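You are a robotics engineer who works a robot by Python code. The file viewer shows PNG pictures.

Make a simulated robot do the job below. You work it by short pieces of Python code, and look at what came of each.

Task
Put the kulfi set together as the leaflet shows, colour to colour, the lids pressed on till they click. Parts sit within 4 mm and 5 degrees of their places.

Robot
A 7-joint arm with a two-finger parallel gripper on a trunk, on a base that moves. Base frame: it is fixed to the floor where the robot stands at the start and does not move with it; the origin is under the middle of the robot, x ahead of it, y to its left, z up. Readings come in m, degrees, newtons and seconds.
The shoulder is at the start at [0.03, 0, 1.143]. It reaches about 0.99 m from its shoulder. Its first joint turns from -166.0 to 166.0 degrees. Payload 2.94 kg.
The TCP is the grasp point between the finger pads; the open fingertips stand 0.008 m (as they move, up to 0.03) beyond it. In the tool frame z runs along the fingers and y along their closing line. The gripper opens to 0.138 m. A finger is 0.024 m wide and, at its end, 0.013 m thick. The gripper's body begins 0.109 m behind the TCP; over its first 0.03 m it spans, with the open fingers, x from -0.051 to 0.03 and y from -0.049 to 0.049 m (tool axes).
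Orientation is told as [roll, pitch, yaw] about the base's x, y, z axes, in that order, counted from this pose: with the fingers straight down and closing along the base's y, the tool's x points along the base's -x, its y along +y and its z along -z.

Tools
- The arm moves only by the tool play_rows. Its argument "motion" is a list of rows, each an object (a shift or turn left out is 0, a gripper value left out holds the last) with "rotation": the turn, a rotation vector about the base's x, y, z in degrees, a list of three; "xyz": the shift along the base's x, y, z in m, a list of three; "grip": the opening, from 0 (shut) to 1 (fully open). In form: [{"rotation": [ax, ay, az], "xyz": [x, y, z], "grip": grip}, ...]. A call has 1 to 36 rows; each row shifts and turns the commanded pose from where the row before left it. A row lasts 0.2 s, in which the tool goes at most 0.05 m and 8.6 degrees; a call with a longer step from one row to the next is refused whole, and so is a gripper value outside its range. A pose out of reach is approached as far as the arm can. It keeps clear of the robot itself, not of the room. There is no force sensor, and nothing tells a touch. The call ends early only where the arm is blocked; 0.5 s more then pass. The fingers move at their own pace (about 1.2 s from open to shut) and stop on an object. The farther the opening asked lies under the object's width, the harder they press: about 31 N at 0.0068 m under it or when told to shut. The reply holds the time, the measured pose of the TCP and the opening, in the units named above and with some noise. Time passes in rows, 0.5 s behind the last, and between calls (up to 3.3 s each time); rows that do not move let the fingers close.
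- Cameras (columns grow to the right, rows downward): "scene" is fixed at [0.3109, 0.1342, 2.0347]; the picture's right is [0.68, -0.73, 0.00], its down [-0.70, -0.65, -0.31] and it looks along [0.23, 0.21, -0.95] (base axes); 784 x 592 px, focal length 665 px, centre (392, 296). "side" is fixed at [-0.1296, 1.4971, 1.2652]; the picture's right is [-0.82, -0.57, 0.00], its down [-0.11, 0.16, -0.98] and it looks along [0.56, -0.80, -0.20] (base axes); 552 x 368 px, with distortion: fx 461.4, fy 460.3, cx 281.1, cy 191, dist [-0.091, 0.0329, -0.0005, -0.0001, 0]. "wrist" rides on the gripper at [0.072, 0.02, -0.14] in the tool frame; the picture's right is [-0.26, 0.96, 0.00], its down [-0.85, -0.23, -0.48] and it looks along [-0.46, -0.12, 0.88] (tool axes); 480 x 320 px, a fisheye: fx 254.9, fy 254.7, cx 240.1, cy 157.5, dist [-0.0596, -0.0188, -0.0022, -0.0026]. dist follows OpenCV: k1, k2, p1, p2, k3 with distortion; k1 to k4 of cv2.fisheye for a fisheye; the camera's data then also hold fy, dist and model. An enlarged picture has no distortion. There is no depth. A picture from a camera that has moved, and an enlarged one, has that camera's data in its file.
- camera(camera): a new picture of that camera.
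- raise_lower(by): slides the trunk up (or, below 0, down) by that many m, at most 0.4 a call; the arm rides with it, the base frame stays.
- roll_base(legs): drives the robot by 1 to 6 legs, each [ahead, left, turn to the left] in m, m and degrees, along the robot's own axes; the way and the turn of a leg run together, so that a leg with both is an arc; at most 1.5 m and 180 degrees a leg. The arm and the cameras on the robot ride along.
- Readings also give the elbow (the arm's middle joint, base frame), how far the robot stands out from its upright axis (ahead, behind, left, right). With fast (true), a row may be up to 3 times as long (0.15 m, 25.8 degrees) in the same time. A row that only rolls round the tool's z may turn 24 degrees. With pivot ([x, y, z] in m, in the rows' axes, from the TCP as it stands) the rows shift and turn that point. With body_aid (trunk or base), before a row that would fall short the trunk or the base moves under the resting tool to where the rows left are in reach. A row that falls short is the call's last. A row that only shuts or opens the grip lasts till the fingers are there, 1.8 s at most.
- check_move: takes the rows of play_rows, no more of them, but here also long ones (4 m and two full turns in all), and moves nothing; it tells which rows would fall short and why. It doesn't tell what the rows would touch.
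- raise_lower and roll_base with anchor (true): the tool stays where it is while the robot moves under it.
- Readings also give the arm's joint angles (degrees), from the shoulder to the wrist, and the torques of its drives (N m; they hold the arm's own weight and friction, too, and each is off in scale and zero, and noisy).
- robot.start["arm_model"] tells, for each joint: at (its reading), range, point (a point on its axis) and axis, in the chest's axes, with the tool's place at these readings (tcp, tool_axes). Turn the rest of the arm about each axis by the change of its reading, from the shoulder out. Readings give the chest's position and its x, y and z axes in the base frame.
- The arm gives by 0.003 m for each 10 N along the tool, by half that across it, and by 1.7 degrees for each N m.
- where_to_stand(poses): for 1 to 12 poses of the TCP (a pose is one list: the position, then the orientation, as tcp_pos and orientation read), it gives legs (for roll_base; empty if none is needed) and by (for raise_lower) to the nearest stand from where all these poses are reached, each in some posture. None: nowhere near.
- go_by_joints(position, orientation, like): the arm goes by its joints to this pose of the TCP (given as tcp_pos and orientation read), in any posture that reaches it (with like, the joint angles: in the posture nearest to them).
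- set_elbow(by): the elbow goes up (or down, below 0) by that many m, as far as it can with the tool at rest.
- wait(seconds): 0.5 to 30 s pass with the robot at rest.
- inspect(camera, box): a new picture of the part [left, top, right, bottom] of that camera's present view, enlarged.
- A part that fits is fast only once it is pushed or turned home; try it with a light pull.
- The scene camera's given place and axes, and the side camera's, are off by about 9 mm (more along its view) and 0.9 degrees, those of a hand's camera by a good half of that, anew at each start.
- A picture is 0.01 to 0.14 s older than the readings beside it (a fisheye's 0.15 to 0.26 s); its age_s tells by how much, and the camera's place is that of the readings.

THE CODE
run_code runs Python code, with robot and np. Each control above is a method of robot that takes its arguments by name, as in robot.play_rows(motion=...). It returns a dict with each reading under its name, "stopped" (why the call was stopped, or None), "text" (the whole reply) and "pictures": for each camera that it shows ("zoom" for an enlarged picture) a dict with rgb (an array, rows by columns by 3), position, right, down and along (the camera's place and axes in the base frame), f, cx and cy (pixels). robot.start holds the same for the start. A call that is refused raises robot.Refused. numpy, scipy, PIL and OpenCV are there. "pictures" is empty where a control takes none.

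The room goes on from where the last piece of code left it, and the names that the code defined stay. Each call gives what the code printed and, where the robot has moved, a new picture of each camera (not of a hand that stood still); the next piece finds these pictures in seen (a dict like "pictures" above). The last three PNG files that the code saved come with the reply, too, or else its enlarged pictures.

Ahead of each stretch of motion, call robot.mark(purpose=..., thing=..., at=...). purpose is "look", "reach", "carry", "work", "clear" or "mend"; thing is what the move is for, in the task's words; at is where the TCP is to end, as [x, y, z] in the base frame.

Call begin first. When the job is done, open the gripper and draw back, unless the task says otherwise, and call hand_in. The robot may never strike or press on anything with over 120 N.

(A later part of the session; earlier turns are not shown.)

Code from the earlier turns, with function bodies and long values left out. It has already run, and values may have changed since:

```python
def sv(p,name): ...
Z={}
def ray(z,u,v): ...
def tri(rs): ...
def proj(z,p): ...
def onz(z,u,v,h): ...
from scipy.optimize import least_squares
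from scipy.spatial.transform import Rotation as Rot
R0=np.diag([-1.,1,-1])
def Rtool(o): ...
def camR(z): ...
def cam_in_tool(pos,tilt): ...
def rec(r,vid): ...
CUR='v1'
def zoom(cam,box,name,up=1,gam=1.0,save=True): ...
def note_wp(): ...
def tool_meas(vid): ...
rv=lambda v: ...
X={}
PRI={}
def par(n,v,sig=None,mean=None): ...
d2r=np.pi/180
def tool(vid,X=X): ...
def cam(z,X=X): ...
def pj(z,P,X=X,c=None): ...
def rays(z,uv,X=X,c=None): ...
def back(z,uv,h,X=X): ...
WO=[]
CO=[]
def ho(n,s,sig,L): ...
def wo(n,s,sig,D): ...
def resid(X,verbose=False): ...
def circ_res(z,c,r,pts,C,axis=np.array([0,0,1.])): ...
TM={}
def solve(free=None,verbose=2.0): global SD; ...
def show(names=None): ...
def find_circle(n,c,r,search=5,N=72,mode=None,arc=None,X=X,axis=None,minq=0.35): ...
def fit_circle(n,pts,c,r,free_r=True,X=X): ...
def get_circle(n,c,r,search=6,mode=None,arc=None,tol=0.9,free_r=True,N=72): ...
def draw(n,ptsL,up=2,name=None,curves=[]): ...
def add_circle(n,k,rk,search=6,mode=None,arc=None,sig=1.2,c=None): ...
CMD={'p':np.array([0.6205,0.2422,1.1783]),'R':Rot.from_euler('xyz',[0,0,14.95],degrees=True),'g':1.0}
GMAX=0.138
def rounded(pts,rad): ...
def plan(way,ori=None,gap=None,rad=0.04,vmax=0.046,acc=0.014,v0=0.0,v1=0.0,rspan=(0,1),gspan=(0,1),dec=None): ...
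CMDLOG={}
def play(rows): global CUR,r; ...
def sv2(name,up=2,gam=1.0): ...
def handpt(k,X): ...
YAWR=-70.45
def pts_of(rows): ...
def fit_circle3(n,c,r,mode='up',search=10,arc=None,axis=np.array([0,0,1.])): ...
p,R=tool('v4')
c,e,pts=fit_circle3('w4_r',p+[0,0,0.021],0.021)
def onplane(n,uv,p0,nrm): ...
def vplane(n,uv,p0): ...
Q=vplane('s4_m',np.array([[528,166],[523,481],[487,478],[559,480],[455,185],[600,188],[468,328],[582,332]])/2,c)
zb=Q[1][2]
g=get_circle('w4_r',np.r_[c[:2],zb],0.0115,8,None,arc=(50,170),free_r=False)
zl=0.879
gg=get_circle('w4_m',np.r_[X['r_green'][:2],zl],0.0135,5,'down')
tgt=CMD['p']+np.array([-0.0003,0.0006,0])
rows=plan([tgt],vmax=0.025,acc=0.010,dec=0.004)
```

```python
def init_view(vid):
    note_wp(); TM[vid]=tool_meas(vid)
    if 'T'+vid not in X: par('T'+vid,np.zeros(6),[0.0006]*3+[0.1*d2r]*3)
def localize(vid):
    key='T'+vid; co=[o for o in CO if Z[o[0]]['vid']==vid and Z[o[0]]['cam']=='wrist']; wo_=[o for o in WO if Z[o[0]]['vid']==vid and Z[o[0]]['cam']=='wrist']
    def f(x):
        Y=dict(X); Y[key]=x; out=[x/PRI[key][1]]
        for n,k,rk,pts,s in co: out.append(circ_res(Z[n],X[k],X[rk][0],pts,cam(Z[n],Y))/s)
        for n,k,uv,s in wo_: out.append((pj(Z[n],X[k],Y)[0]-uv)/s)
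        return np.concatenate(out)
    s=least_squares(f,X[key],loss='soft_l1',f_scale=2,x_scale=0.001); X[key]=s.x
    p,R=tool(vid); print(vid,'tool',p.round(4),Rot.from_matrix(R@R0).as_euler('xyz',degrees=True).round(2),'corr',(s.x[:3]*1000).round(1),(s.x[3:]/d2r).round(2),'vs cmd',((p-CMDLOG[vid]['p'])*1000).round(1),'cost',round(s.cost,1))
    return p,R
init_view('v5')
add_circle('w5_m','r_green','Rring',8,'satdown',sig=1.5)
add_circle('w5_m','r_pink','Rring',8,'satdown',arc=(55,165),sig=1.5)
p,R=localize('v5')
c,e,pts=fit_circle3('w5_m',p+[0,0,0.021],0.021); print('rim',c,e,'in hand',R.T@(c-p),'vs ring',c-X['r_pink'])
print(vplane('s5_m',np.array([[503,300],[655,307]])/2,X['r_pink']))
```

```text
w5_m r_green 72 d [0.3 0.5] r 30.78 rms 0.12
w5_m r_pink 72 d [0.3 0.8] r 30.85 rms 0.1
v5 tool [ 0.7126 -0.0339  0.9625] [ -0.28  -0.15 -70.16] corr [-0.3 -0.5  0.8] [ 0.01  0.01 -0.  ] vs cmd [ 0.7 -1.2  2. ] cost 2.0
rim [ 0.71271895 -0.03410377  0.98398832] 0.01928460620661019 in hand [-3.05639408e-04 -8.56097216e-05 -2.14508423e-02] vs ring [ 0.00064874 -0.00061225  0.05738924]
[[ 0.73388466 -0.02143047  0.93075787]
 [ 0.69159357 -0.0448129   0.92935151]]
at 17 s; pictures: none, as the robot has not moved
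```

```python
robot.mark(purpose='clear',thing='pink mould',at=(CMD['p']+[-0.0005,0.001,-0.0015]).tolist())
rows=[{'xyz':[-0.0005,0.001,-0.0015]},{'grip':0.043/GMAX},{'grip':0.048/GMAX},{'grip':0.056/GMAX},{'grip':0.068/GMAX}]
play(rows)
zoom('wrist',[135,0,305,215],'w6_m',2)
zoom('side',[275,163,367,224],'s6_m',2,0.7)
init_view(CUR); add_circle('w6_m','r_green','Rring',8,'satdown',sig=1.5); p,R=localize(CUR)
c,e,pts=fit_circle3('w6_m',X['r_pink']+[0,0,0.048],0.021,search=14); print('rim',c,e,'vs ring',c-X['r_pink'])
```

```text
v6 None tcp [0.7111, -0.0329, 0.9596] [-0.3, -0.2, -70.2] gap 0.0681 q [31.0, 49.7, -13.0, 80.8, 12.5, 51.0, 37.6] chest [0.1501, 0.2009, 1.2187] t 18.9
   cmd [ 0.7114 -0.0317  0.959 ] [  0.     0.   -70.45] err mm [-0.3 -1.2  0.6] tq [-0.59, -25.59, -0.14, -7.12, 0.0, 0.12, 0.21] rows 5
w6_m r_green 72 d [-0.9 -0.1] r 30.92 rms 0.15
v6 tool [ 0.7119 -0.0332  0.9596] [ -0.26  -0.17 -70.22] corr [0.9 0.1 0.2] [ 0.01 -0.01 -0.02] vs cmd [ 0.4 -1.5  0.6] cost 1.4
rim [ 0.71189585 -0.03362268  0.97293678] 0.017835625377517615 vs ring [-0.00017436 -0.00013116  0.0463377 ]
at 19 s; pictures: scene, wrist, side, w6_m.png, s6_m.png
```

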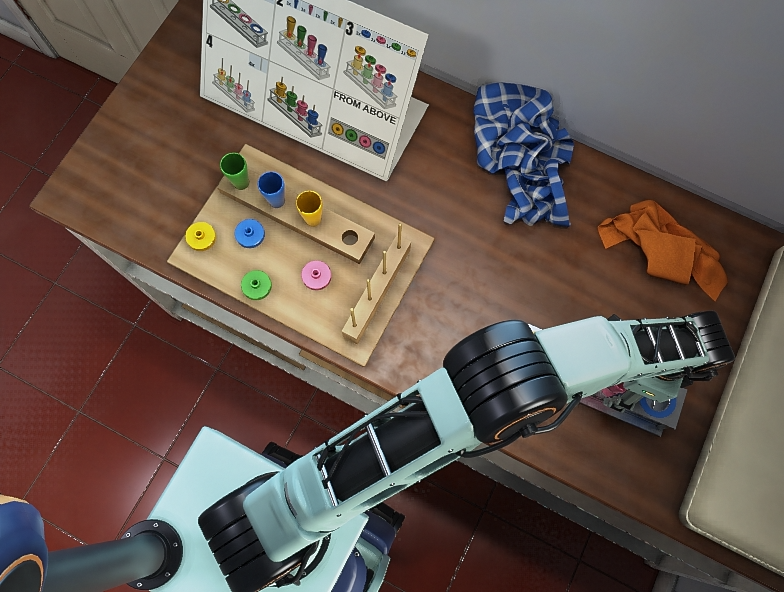

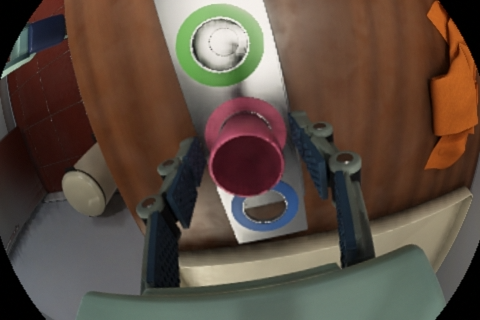

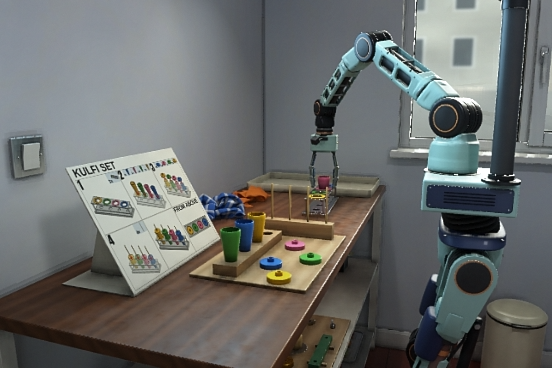

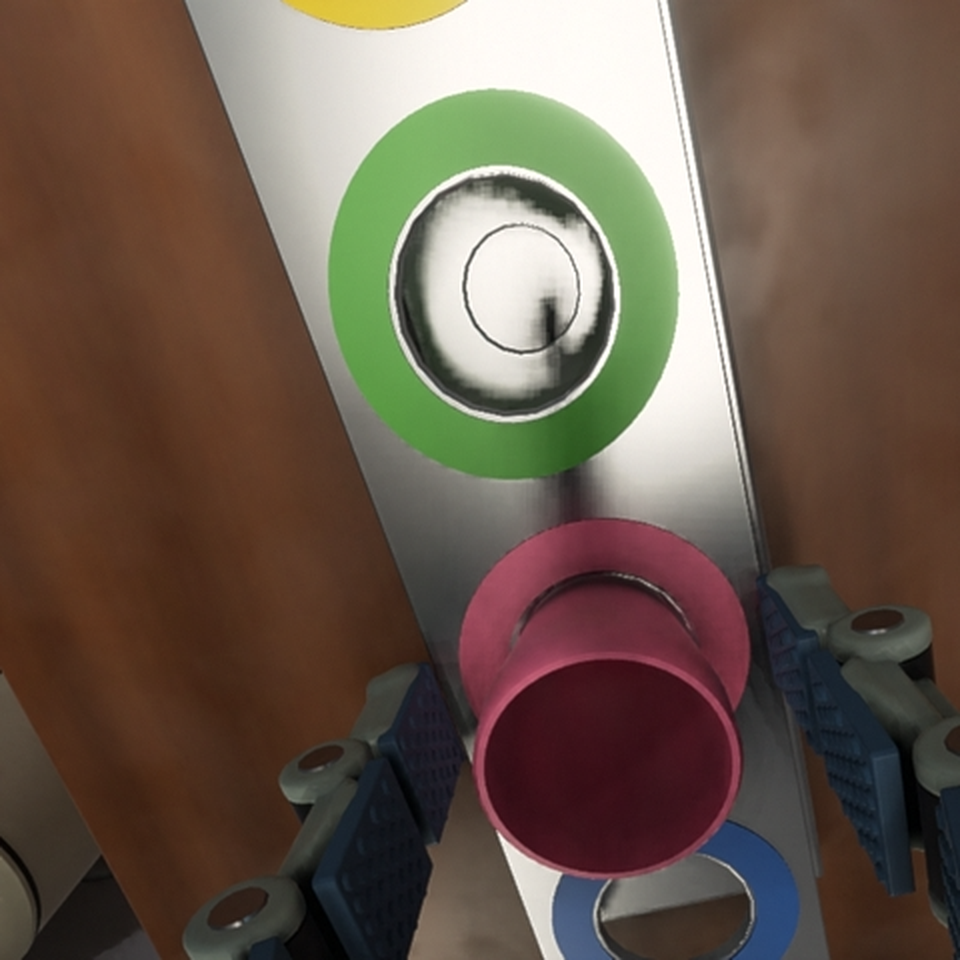

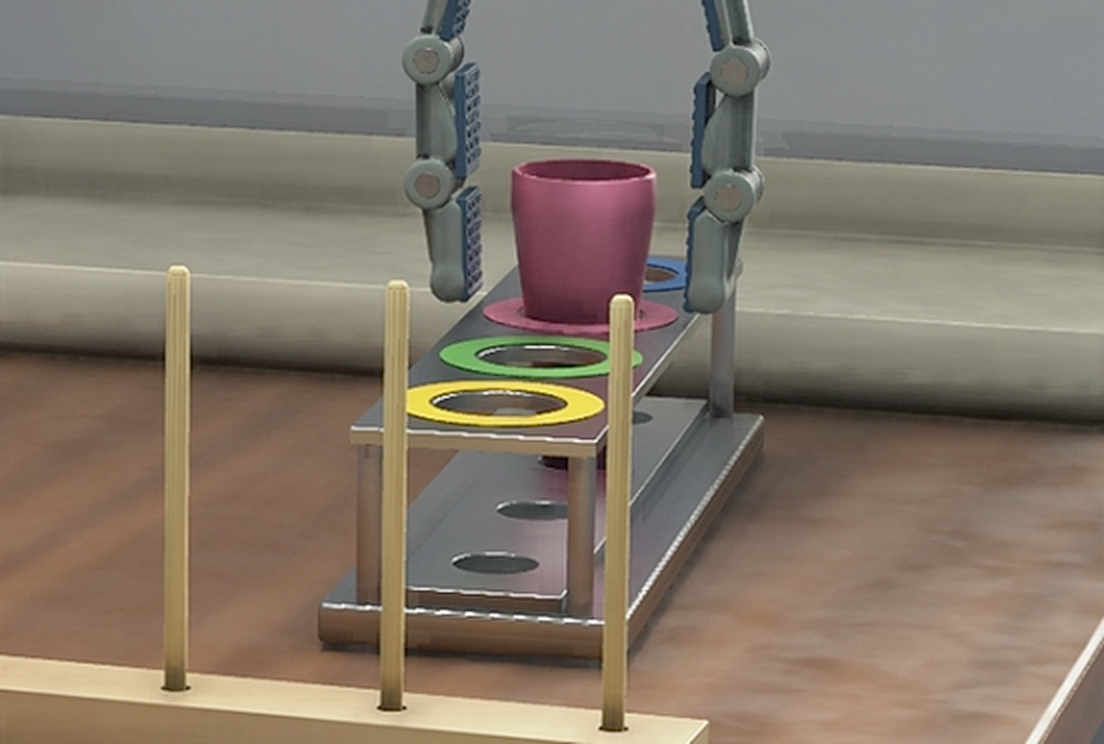

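```python
CMD['p']=CMD['p']+np.array([0.0005,-0.0006,0.0005])
YAWT=-74.0
def reach_mould(c):
    p0=CMD['p'].copy(); tgt=np.r_[X['m_'+c][:2],0.982]
    rows=plan([[p0[0],p0[1],1.075],[tgt[0],tgt[1],1.075],tgt],[0,0,YAWT],0.072,rad=[0.07,0.06],rspan=(0.15,0.8),gspan=(0,0.3),dec=0.007)+[{'grip':0.0405/GMAX}]
    t=robot.check_move(motion=rows)['text']; print(t); assert 'every row' in t
    robot.mark(purpose='reach',thing=c+' mould',at=tgt.tolist())
    play(rows)
reach_mould('blue')
zoom('wrist',[165,75,325,215],'w7_m',2)
zoom('side',[205,180,305,247],'s7_g',2,0.75);
```

```text
every row is in reach
v7 None tcp [0.5583, 0.6376, 0.9836] [-0.1, 0.0, -74.1] gap 0.0453 q [-37.0, 45.1, -5.0, 83.7, 4.6, 51.4, 119.4] chest [0.1514, 0.2007, 1.2174] t 25.2
   cmd [0.5595 0.6384 0.982 ] [  0.   0. -74.] err mm [-1.2 -0.8  1.6] tq [-0.61, -24.79, 0.76, -7.33, 0.0, 0.1, 0.19] rows 25
at 25 s; pictures: scene, wrist, side, w7_m.png, s7_g.png
```

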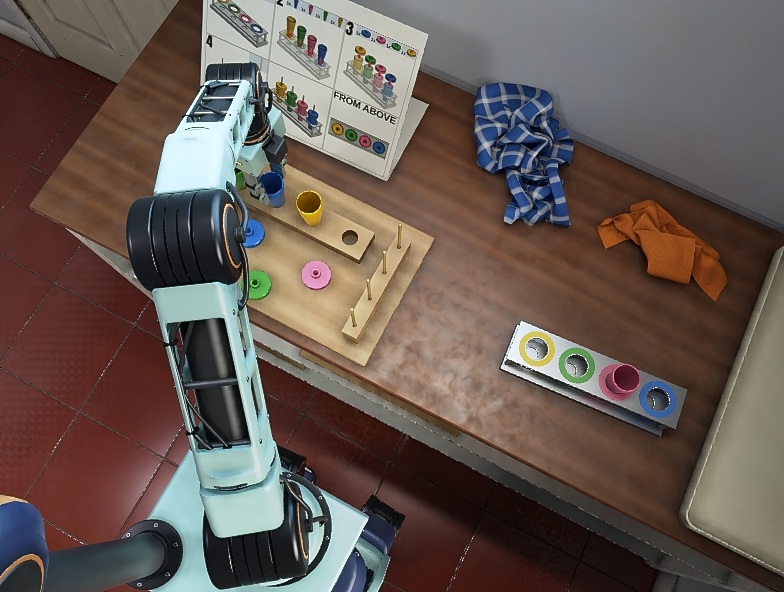

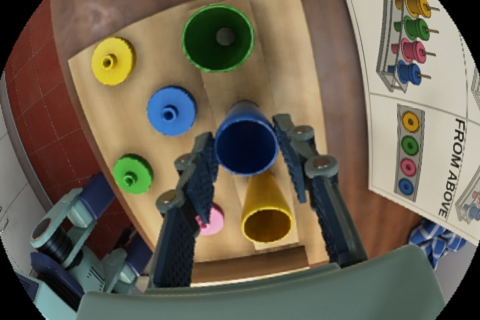

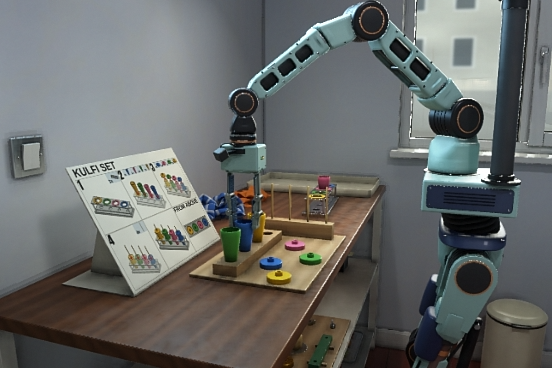

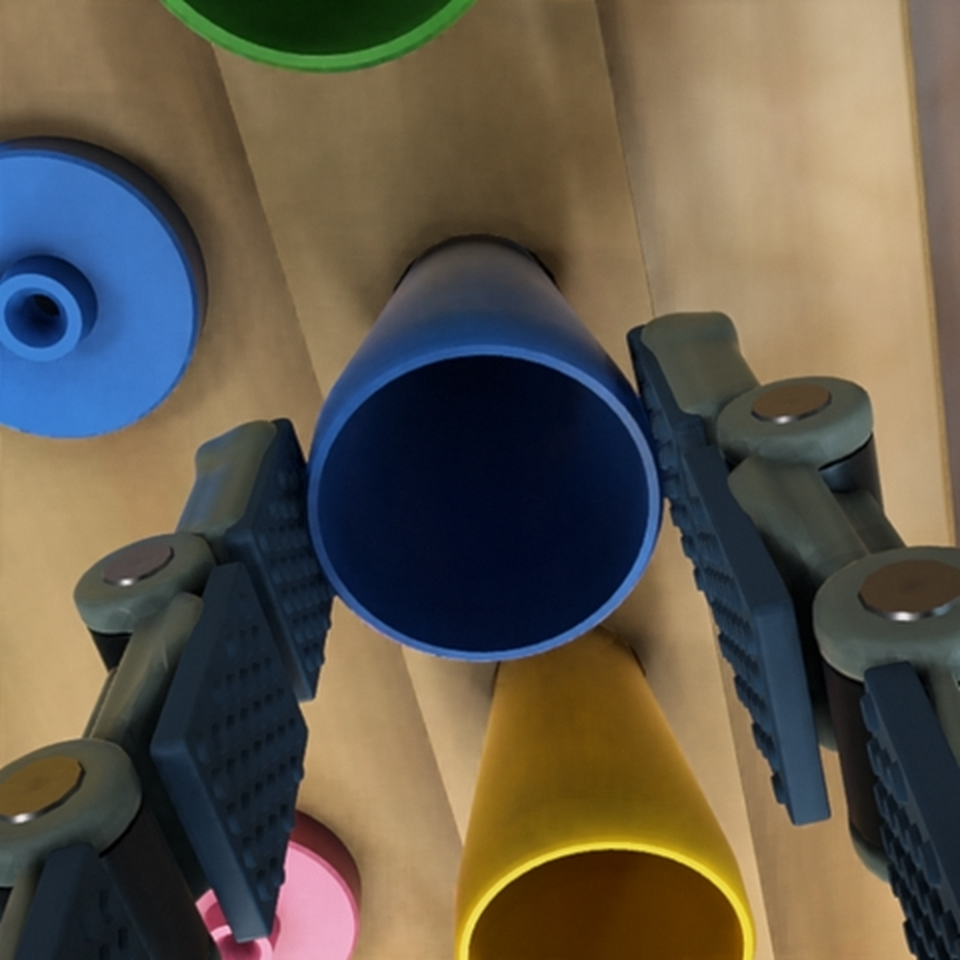

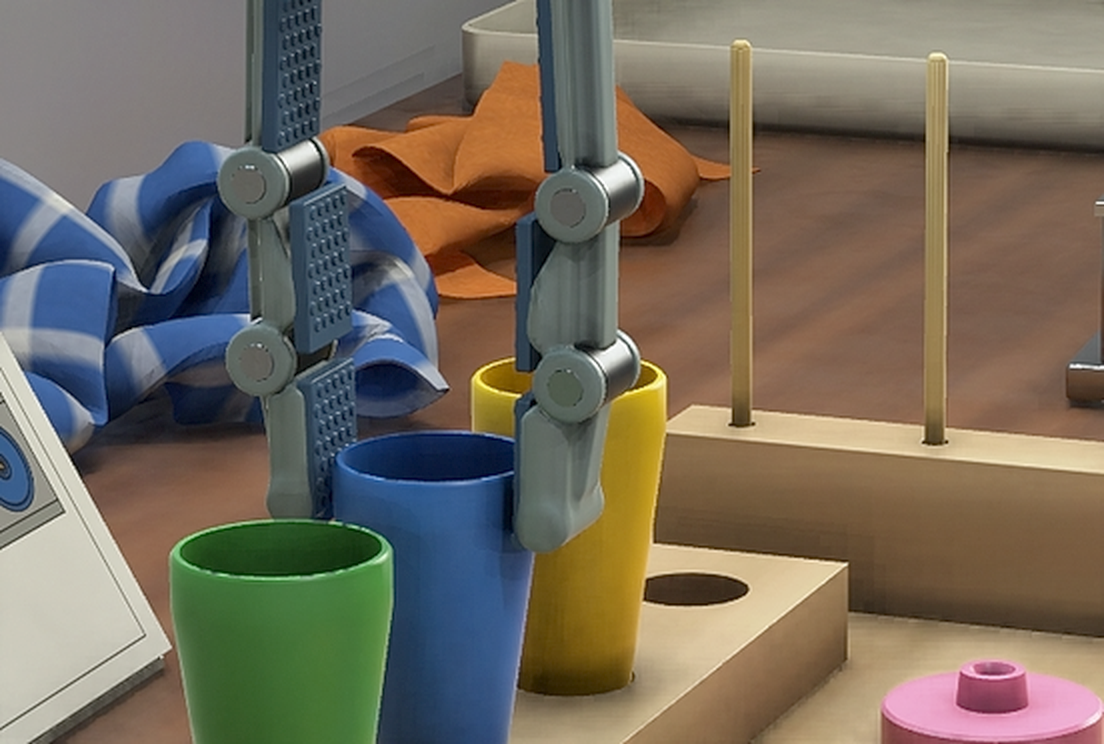

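```python
zoom('wrist',[85,30,205,145],'w7_l',2)
zoom('wrist',[170,0,270,90],'w7_g',save=False); zoom('wrist',[225,190,305,260],'w7_y',save=False)
zoom('wrist',[365,0,460,100],'w7_leaf',2)
zoom('scene',[235,62,365,160],'sc_leaf',1)
init_view(CUR); add_circle('w7_g','m_green','Rrim',10,'up',sig=1.5); add_circle('w7_y','m_yellow','Rrim',10,'up',sig=1.5); p,R=localize(CUR)
c,e,pts=fit_circle3('w7_m',X['m_blue'],0.021); print('rim',c,e,'in hand',R.T@(c-p))
```

```text
w7_g m_green 72 d [-0.3 -0.9] r 21.02 rms 0.09
w7_y m_yellow 72 d [-0.4 -1. ] r 21.02 rms 0.1
v7 tool [0.5585 0.6399 0.9839] [ -0.1   -0.08 -73.99] corr [ 0.3  0.9 -0.2] [-0.04 -0.02  0.06] vs cmd [-1.   1.5  1.9] cost 4.3
rim [0.55885914 0.63808475 0.96872562] 0.010255117391797165 in hand [-0.00178889 -0.00013347  0.01515372]
at 25 s; pictures: w7_l.png, w7_leaf.png, sc_leaf.png
```

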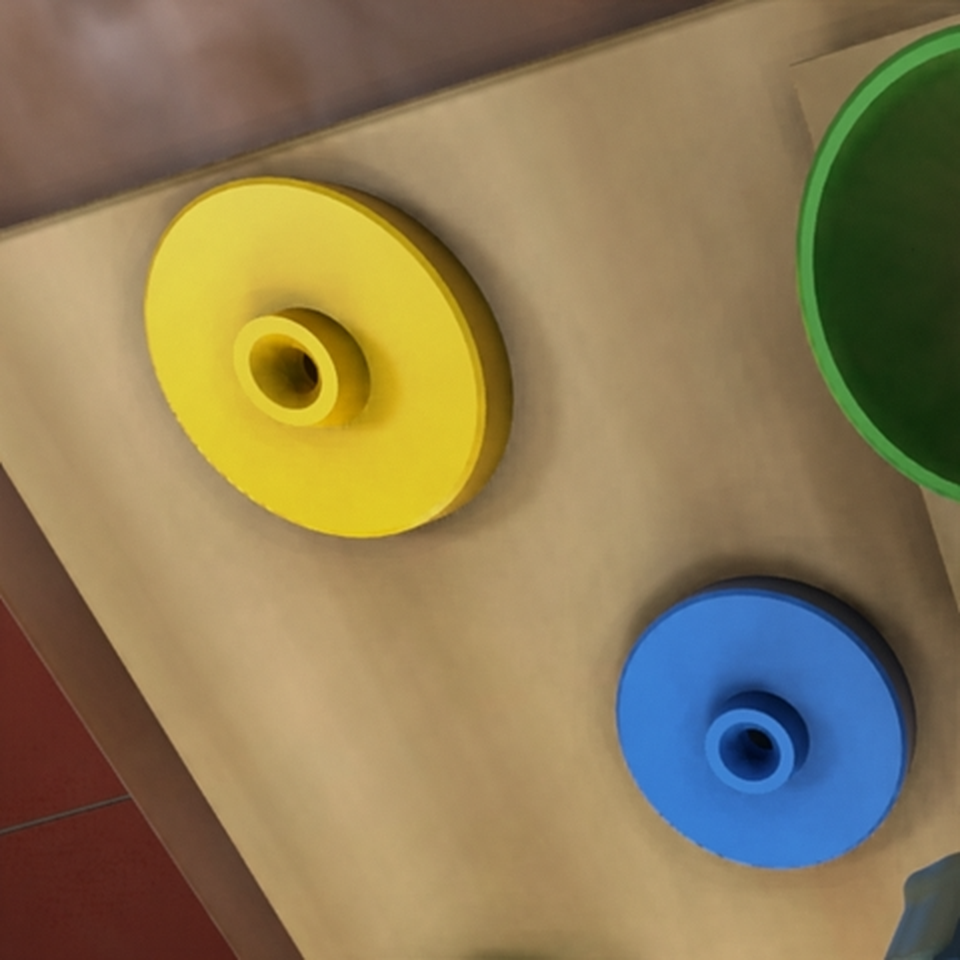

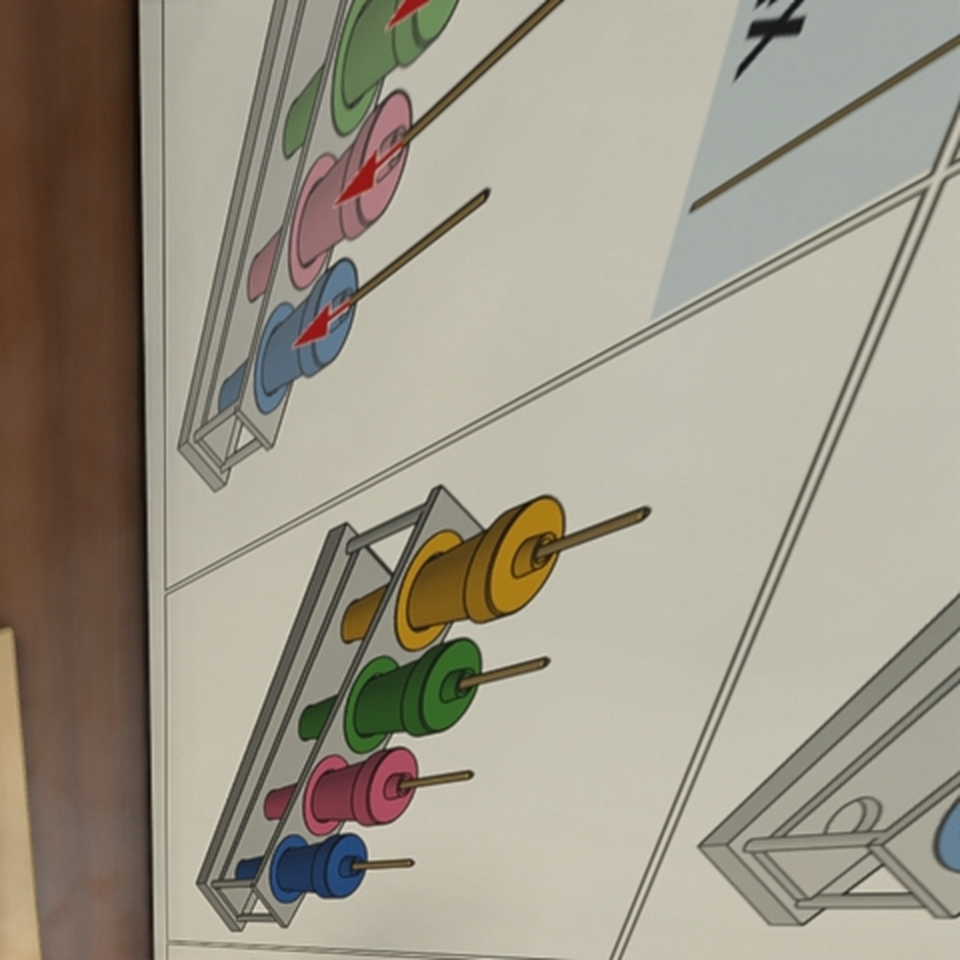

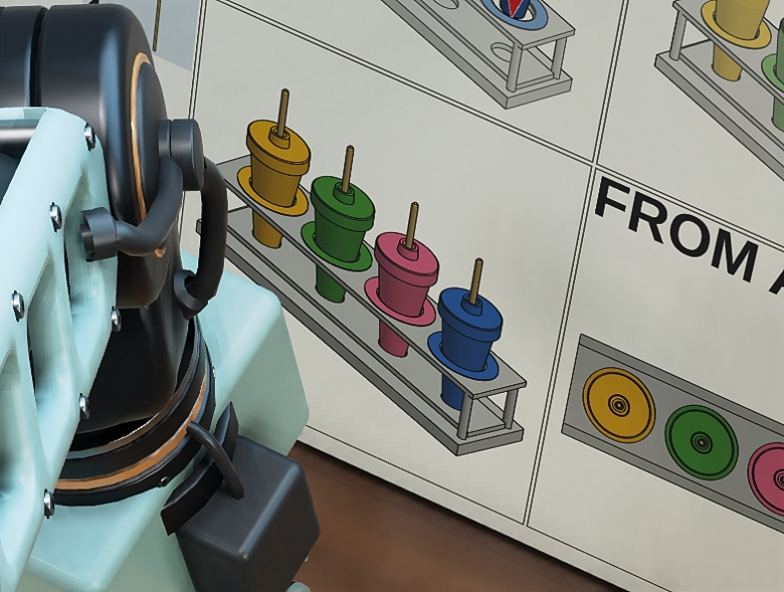

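```python
wo('w7_l',2,1.0,{'l_yellow':(286,370),'l_blue':(750,750)})
def carry_mould(c,inhand):
    p0=CMD['p'].copy(); Rr=Rtool([0,0,YAWR]); tgt=np.r_[X['r_'+c][:2]-(Rr@np.r_[inhand[:2],0])[:2],1.072]
    s=(0.33-p0[1])/(tgt[1]-p0[1]); mid=p0+(tgt-p0)*s
    rows=plan([[p0[0],p0[1],1.158],[mid[0],mid[1],1.158],[tgt[0],tgt[1],1.125],tgt],[0,0,YAWR],rad=[0.07,0.05,0.045],rspan=(0.25,0.85),dec=0.008)
    t=robot.check_move(motion=rows)['text']; print(t); assert 'every row' in t
    robot.mark(purpose='carry',thing=c+' mould',at=tgt.tolist())
    play(rows)
def held_mould(c,refs):
    n='w%s_m'%CUR[1:]; zoom('wrist',[150,0,320,200],n,2); init_view(CUR)
    for k,arc in refs: add_circle(n,k,'Rring',8,'satdown',arc=arc,sig=1.5)
    p,R=localize(CUR)
    cr,e,pts=fit_circle3(n,p+[0,0,-0.015],0.021,search=14); print('rim',cr,round(e,2),'in hand',(R.T@(cr-p)).round(4),'vs ring',((cr-X['r_'+c])*1000).round(1))
    g=get_circle(n,cr-[0,0,0.1008],0.0112,8,None,arc=(60,160),free_r=False); print('bottom vs ring',((g[1]-X['r_'+c])*1000).round(1),g[3],len(g[0]))
    draw(n,[pts,g[0]]+[o[3] for o in CO if o[0]==n],2)
    return cr,g[1]
carry_mould('blue',np.array([-0.0018,0]))
cr,cb=held_mould('blue',[('r_blue',(10,210))])
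zoom('side',[280,140,372,201],'s8_m',2,0.8);
```

```text
every row is in reach
v8 None tcp [0.7344, -0.0991, 1.0745] [0.0, -0.1, -70.4] gap 0.0453 q [34.3, 50.2, -19.3, 60.3, 15.5, 71.8, 33.3] chest [0.1514, 0.2008, 1.2174] t 30.7
   cmd [ 0.7355 -0.0997  1.072 ] [  0.     0.   -70.45] err mm [-1.1  0.6  2.5] tq [-0.72, -27.7, -0.55, -8.08, -0.01, 0.21, 0.21] rows 25
w8_m r_blue 72 d [-0.2  0.2] r 31.15 rms 0.1
v8 tool [ 0.7347 -0.0998  1.074 ] [  0.    -0.15 -70.38] corr [ 0.2 -0.4 -0.1] [-0.03 -0.02 -0.  ] vs cmd [-0.8 -0.1  2. ] cost 0.9
rim [ 0.73525635 -0.10153184  1.05887568] 0.1 in hand [-0.0018 -0.0001  0.0151] vs ring [ -0.8  -0.2 132.3]
bottom vs ring [ 0.  -0.8 31.5] 0.18601291253037489 70
at 31 s; pictures: scene, wrist, side, w8_m.png, s8_m.png
```

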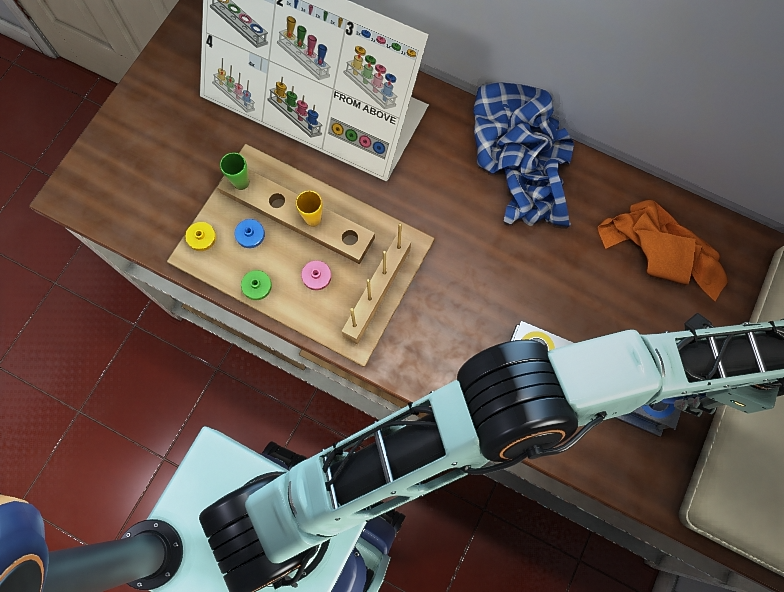

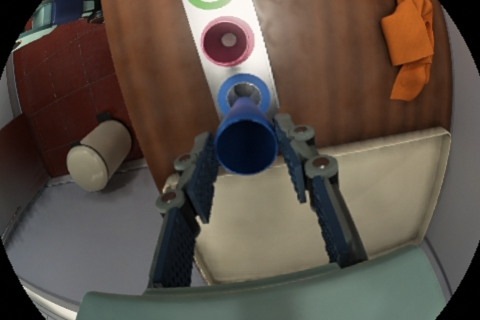

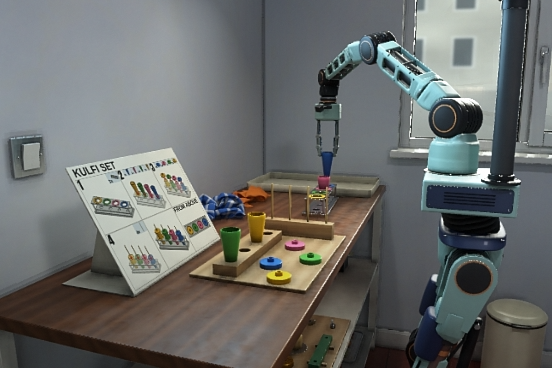

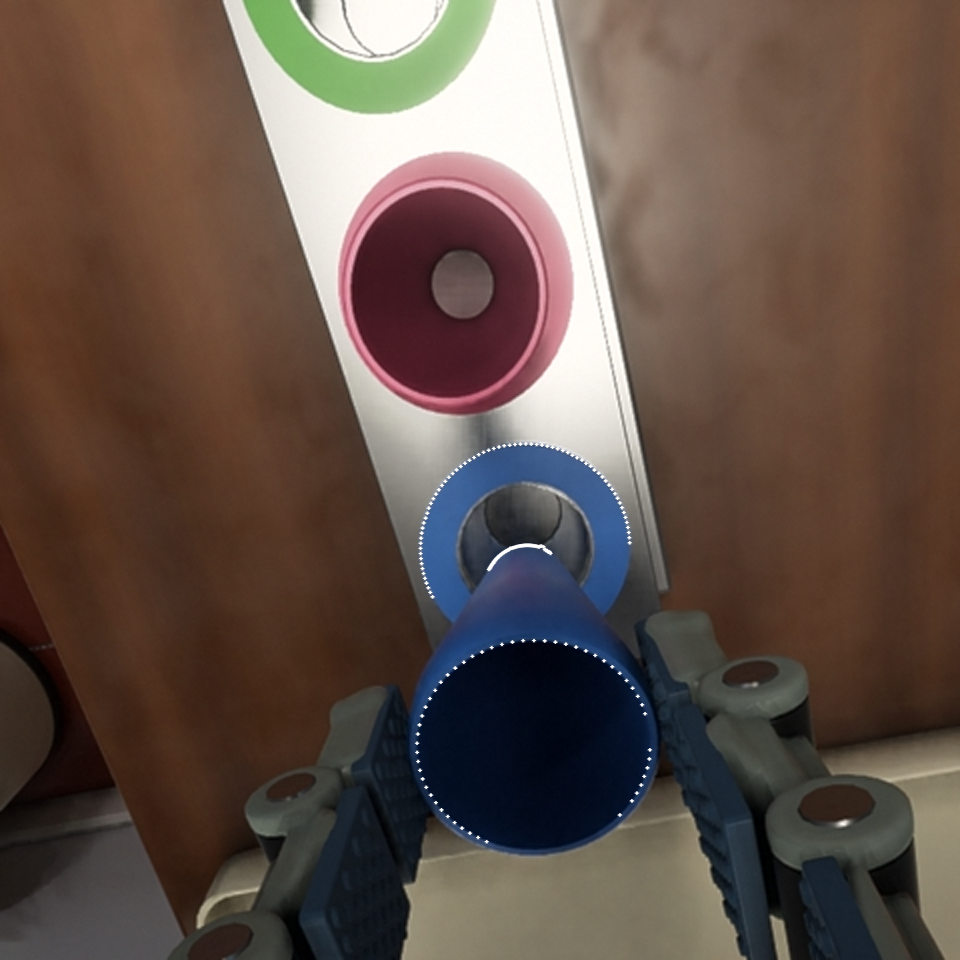

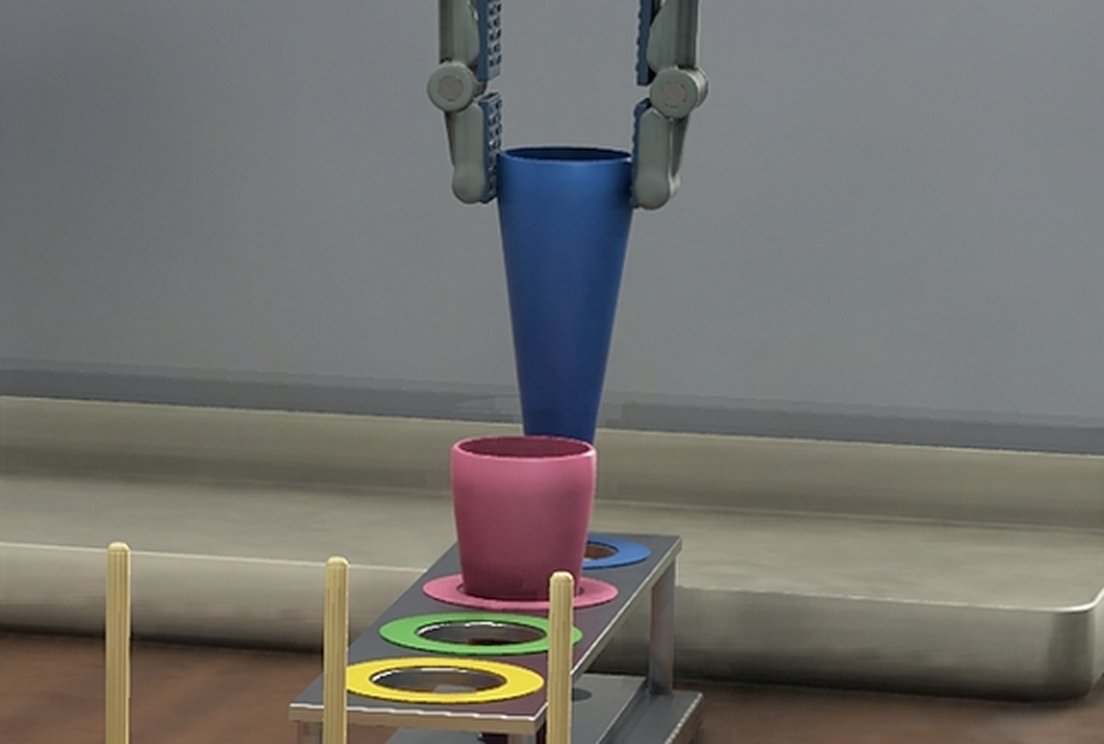

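```python
ZRIM=0.9729
def lower_mould(c,cr,cb,refs):
    d=X['r_'+c]-(0.4*cr+0.6*cb); tgt=CMD['p']+np.r_[d[:2],ZRIM+0.0004-cr[2]]
    rows=plan([np.r_[tgt[:2],CMD['p'][2]-0.02],tgt],vmax=0.022,acc=0.010,dec=0.0035,rad=0.01)
    robot.mark(purpose='carry',thing=c+' mould',at=tgt.tolist())
    play(rows)
    n='w%s_m'%CUR[1:]; zoom('wrist',[150,0,320,200],n,2); init_view(CUR)
    for k,arc in refs: add_circle(n,k,'Rring',8,'satdown',arc=arc,sig=1.5)
    p,R=localize(CUR)
    cr,e,pts=fit_circle3(n,p+[0,0,-0.015],0.021,search=14); print('rim',cr,round(e,2),'in hand',(R.T@(cr-p)).round(4),'vs ring',((cr-X['r_'+c])*1000).round(1))
    draw(n,[pts]+[o[3] for o in CO if o[0]==n],2)
lower_mould('blue',cr,cb,[('r_blue',(50,170))])
zoom('side',[275,163,367,224],'s9_m',2,0.7);
```

```text
v9 None tcp [0.7366, -0.1012, 0.9883] [-0.1, -0.2, -70.4] gap 0.0453 q [34.5, 56.0, -18.0, 63.9, 16.7, 62.5, 32.5] chest [0.1512, 0.2009, 1.2174] t 32.5
   cmd [ 0.7358 -0.0991  0.9864] [  0.     0.   -70.45] err mm [ 0.8 -2.1  1.9] tq [-0.39, -25.23, -0.37, -7.37, 0.04, 0.02, 0.15] rows 8
w9_m r_blue 72 d [-0.2 -0.4] r 31.09 rms 0.08
v9 tool [ 0.7366 -0.1003  0.9881] [-6.000e-02 -1.500e-01 -7.042e+01] corr [ 0.3  0.2 -0.1] [ 0.01 -0.01  0.  ] vs cmd [ 0.8 -1.1  1.7] cost 0.4
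rim [ 0.7370929  -0.10202498  0.97311924] 0.02 in hand [-0.0018 -0.0001  0.015 ] vs ring [ 1.  -0.7 46.6]
at 33 s; pictures: scene, wrist, side, w9_m.png, s9_m.png
```

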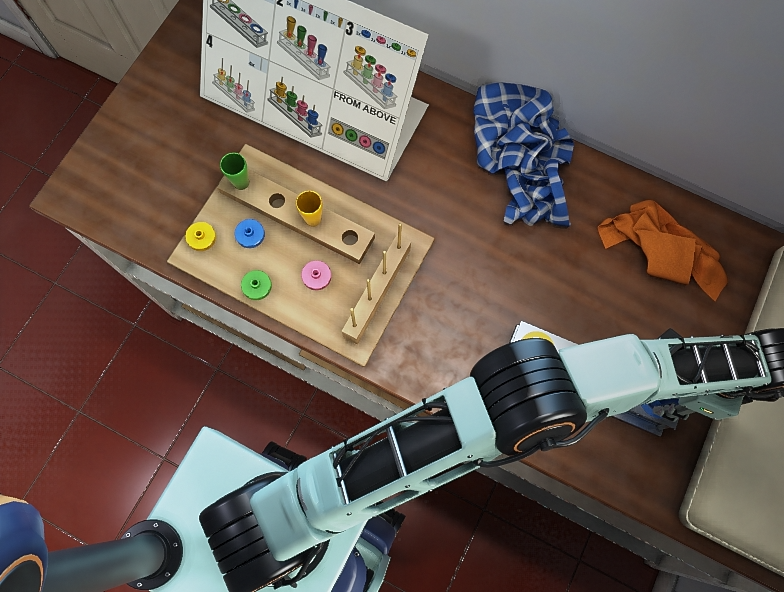

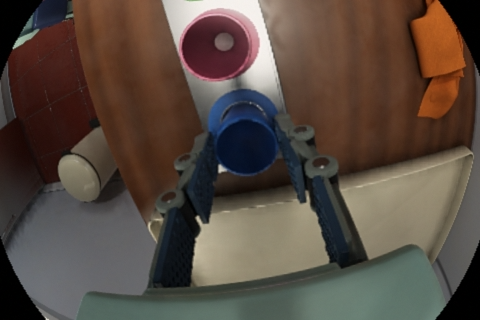

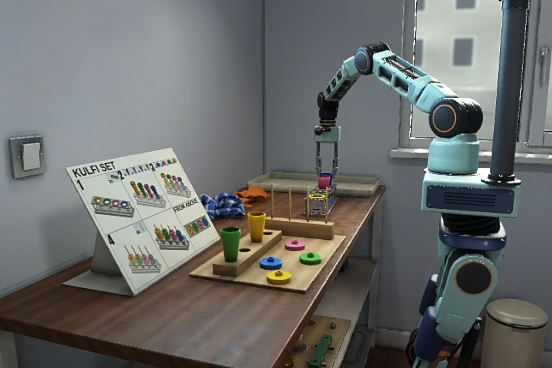

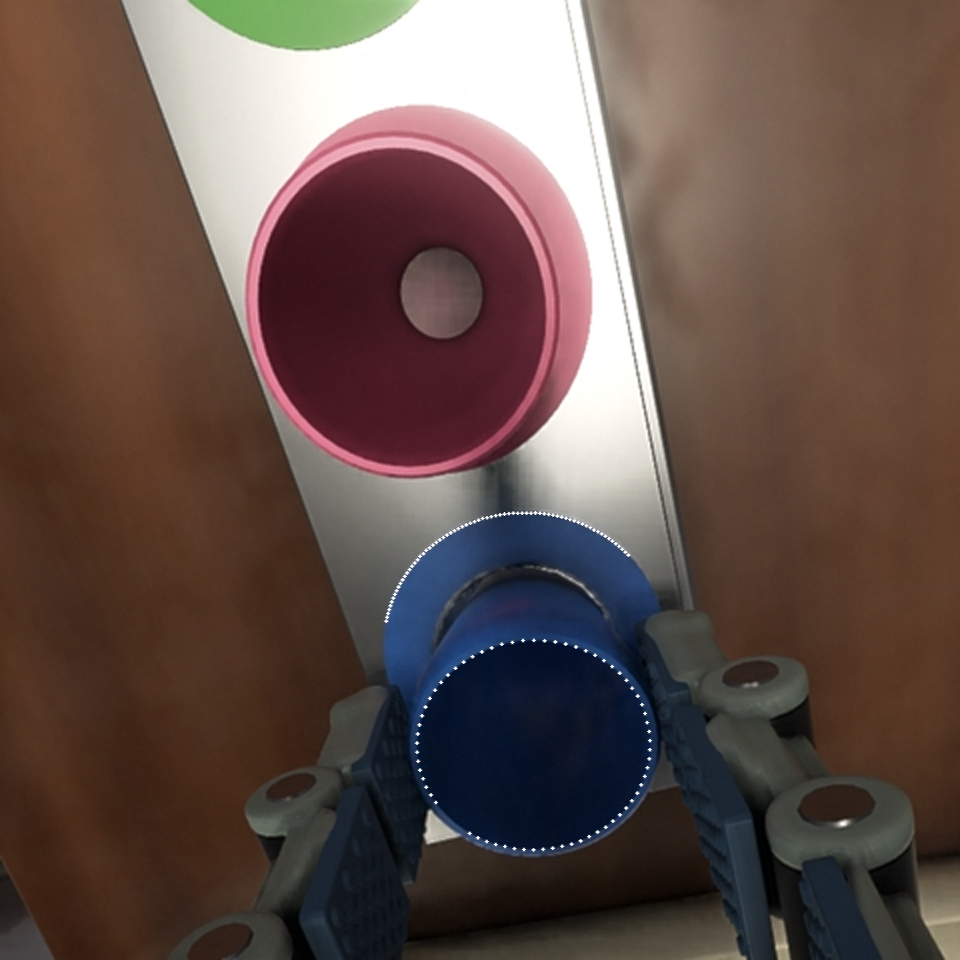

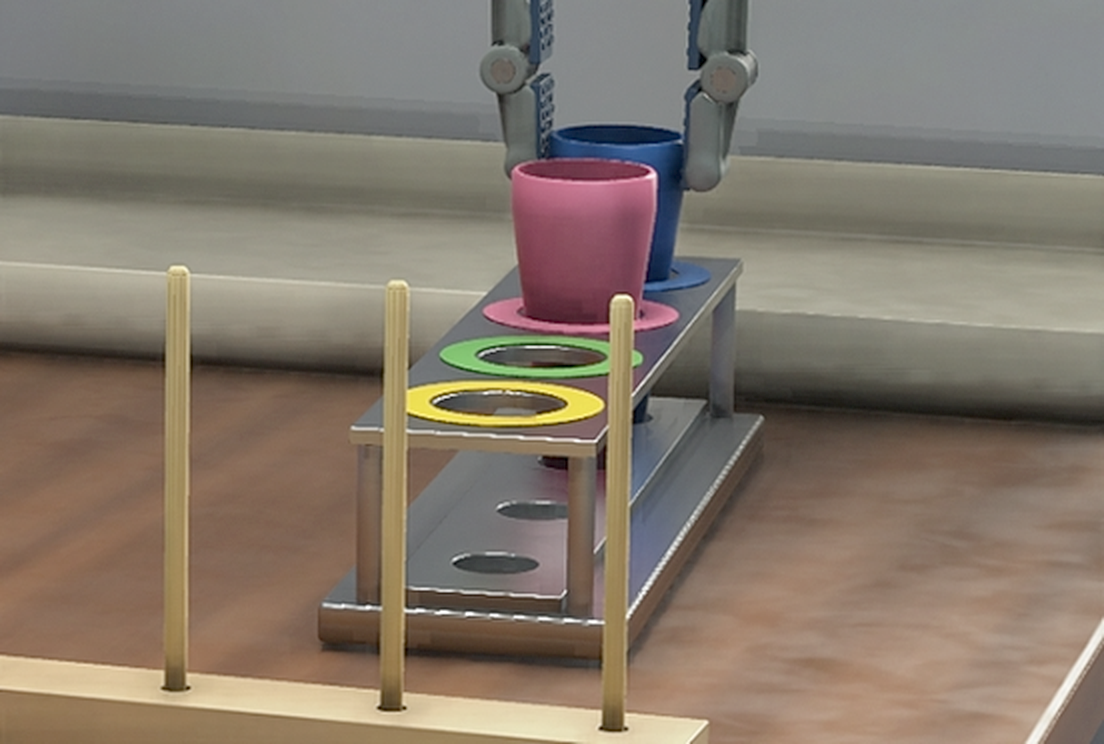

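```python
def release(thing,gap):
    robot.mark(purpose='clear',thing=thing,at=CMD['p'].tolist())
    play([{'grip':gap/GMAX}])
release('blue mould',0.066)
CMD['p']=CMD['p']+np.array([0,0,0.0015])
reach_mould('green')
def held_at_tray(c,others):
    n='w%s_m'%CUR[1:]; zoom('wrist',[165,80,325,260],n,2); init_view(CUR)
    for k in others: add_circle(n,k,'Rrim',10,'up',sig=1.5)
    p,R=localize(CUR)
    cr,e,pts=fit_circle3(n,X['m_'+c],0.021); ih=R.T@(cr-p); print('rim',cr,e,'in hand',ih); return ih
ih=held_at_tray('green',[])
zoom('side',[205,180,305,247],'s11_g',2,0.75);
```

```text
v10 None tcp [0.7373, -0.1022, 0.9864] [-0.1, -0.1, -70.4] gap 0.0661 q [34.5, 56.0, -18.0, 64.0, 16.7, 62.4, 32.4] chest [0.1514, 0.2007, 1.2174] t 33.3
   cmd [ 0.7358 -0.0991  0.9864] [  0.     0.   -70.45] err mm [ 1.5 -3.1 -0. ] tq [-0.57, -28.3, -0.6, -7.53, 0.01, 0.08, 0.19] rows 1
every row is in reach
v11 None tcp [0.5411, 0.7122, 0.9812] [-0.3, 0.1, -74.1] gap 0.0457 q [-45.2, 52.6, -10.2, 70.0, 9.8, 58.3, 122.7] chest [0.1514, 0.2007, 1.2174] t 39.9
   cmd [0.5394 0.714  0.982 ] [  0.   0. -74.] err mm [ 1.7 -1.8 -0.8] tq [-0.62, -27.18, 0.2, -7.64, 0.0, 0.1, 0.19] rows 27
v11 tool [0.5404 0.7127 0.9807] [ -0.29   0.1  -74.12] corr [0. 0. 0.] [0. 0. 0.] vs cmd [ 0.9 -1.4 -1.3] cost 0.0
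rim [0.5400906  0.71294732 0.96783695] 0.004936945215328559 in hand [ 0.00033103 -0.00011399  0.012854  ]
at 40 s; pictures: scene, wrist, side, w11_m.png, s11_g.png
```

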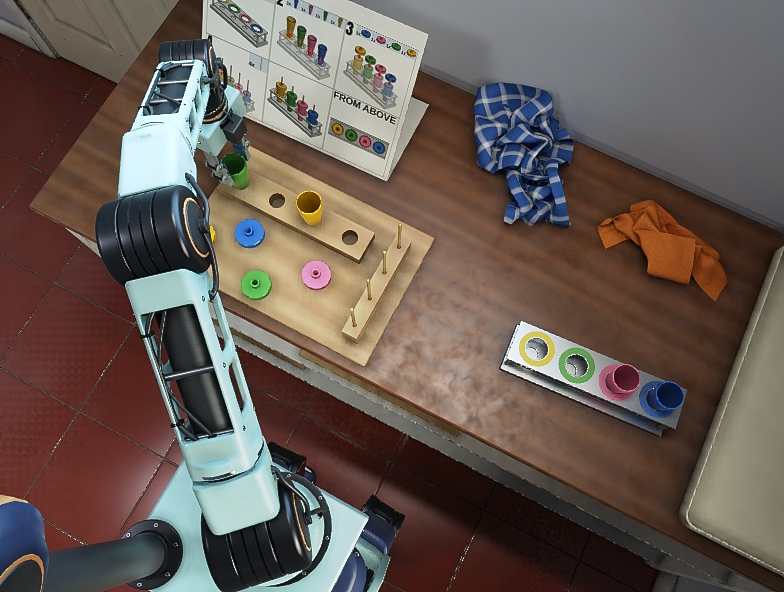

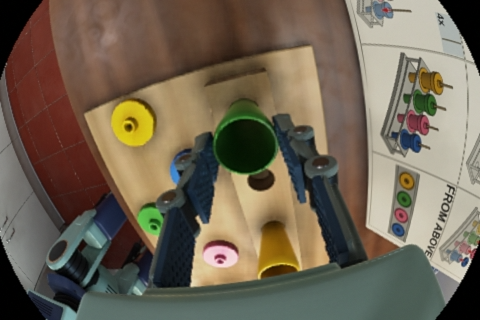

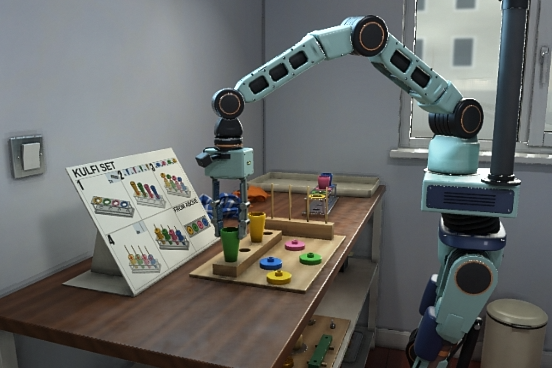

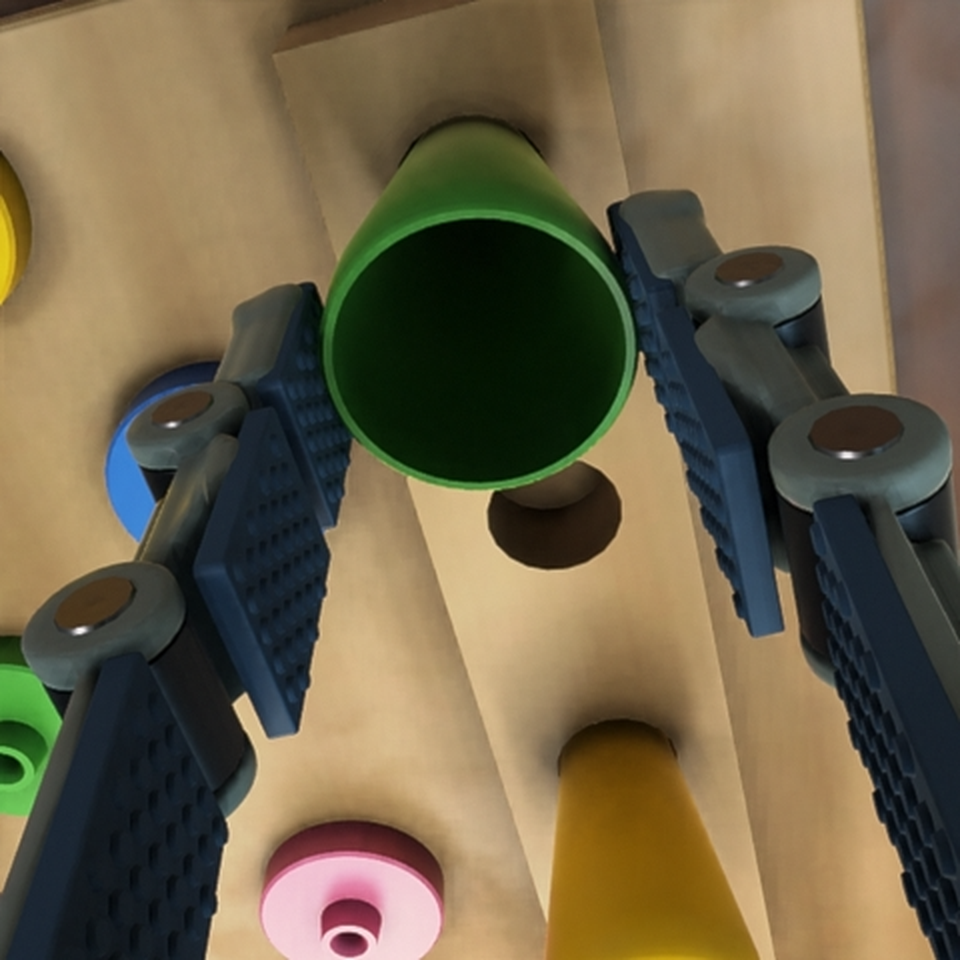

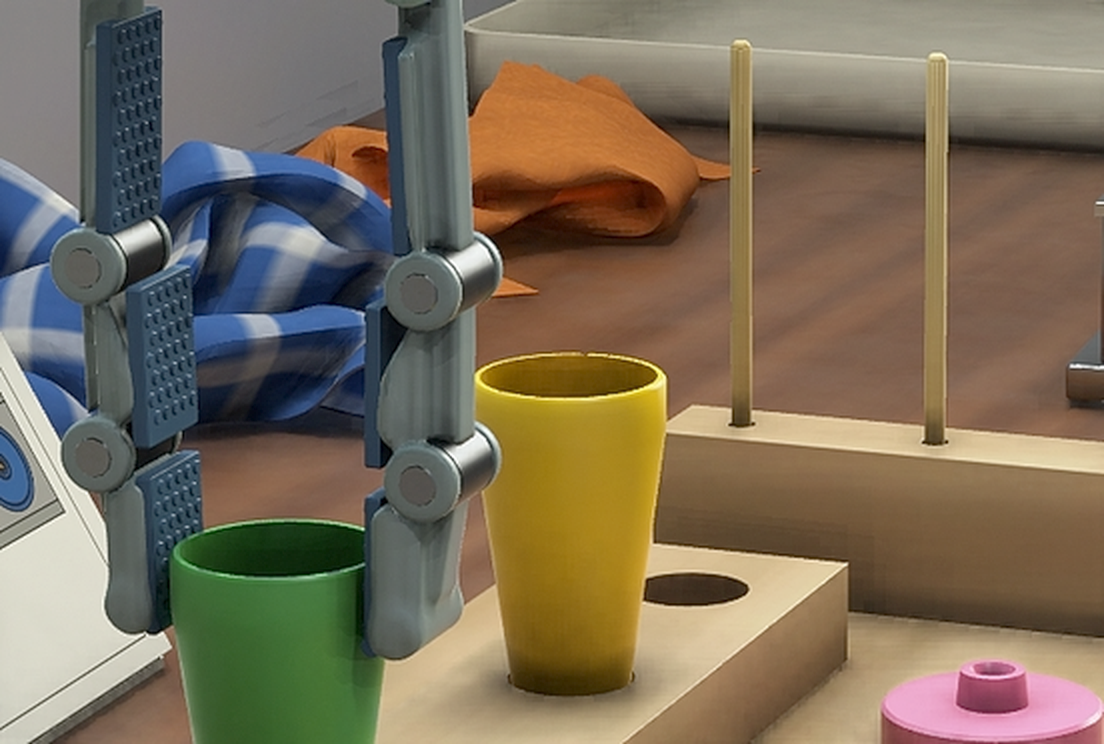

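```python
carry_mould('green',ih)
cr,cb=held_mould('green',[('r_green',(10,210)),('r_yellow',None)])
```

```text
every row is in reach
v12 None tcp [0.6877, 0.0327, 1.0697] [-0.2, -0.1, -70.4] gap 0.0457 q [16.6, 35.1, -24.5, 89.5, 16.0, 59.0, 39.8] chest [0.1515, 0.2008, 1.2174] t 45.0
   cmd [0.6883 0.0341 1.072 ] [  0.     0.   -70.45] err mm [-0.6 -1.4 -2.3] tq [-0.52, -22.69, -0.73, -7.31, 0.04, 0.07, 0.15] rows 24
w12_m r_green 72 d [-1.1  1.3] r 30.76 rms 0.09
w12_m r_yellow 72 d [-1.   0.6] r 30.52 rms 0.13
v12 tool [0.6883 0.0328 1.0724] [ -0.15  -0.14 -70.5 ] corr [ 0.9 -0.6  2.6] [-0.   -0.04 -0.05] vs cmd [ 0.  -1.2  0.4] cost 10.3
rim [0.68812473 0.03308412 1.05978398] 0.06 in hand [ 0.0004 -0.0001  0.0127] vs ring [  0.   -1.2 133.2]
bottom vs ring [ 0.4 -2.1 32.4] 0.23720407314439015 60
at 45 s; pictures: scene, wrist, side, w12_m.png
```

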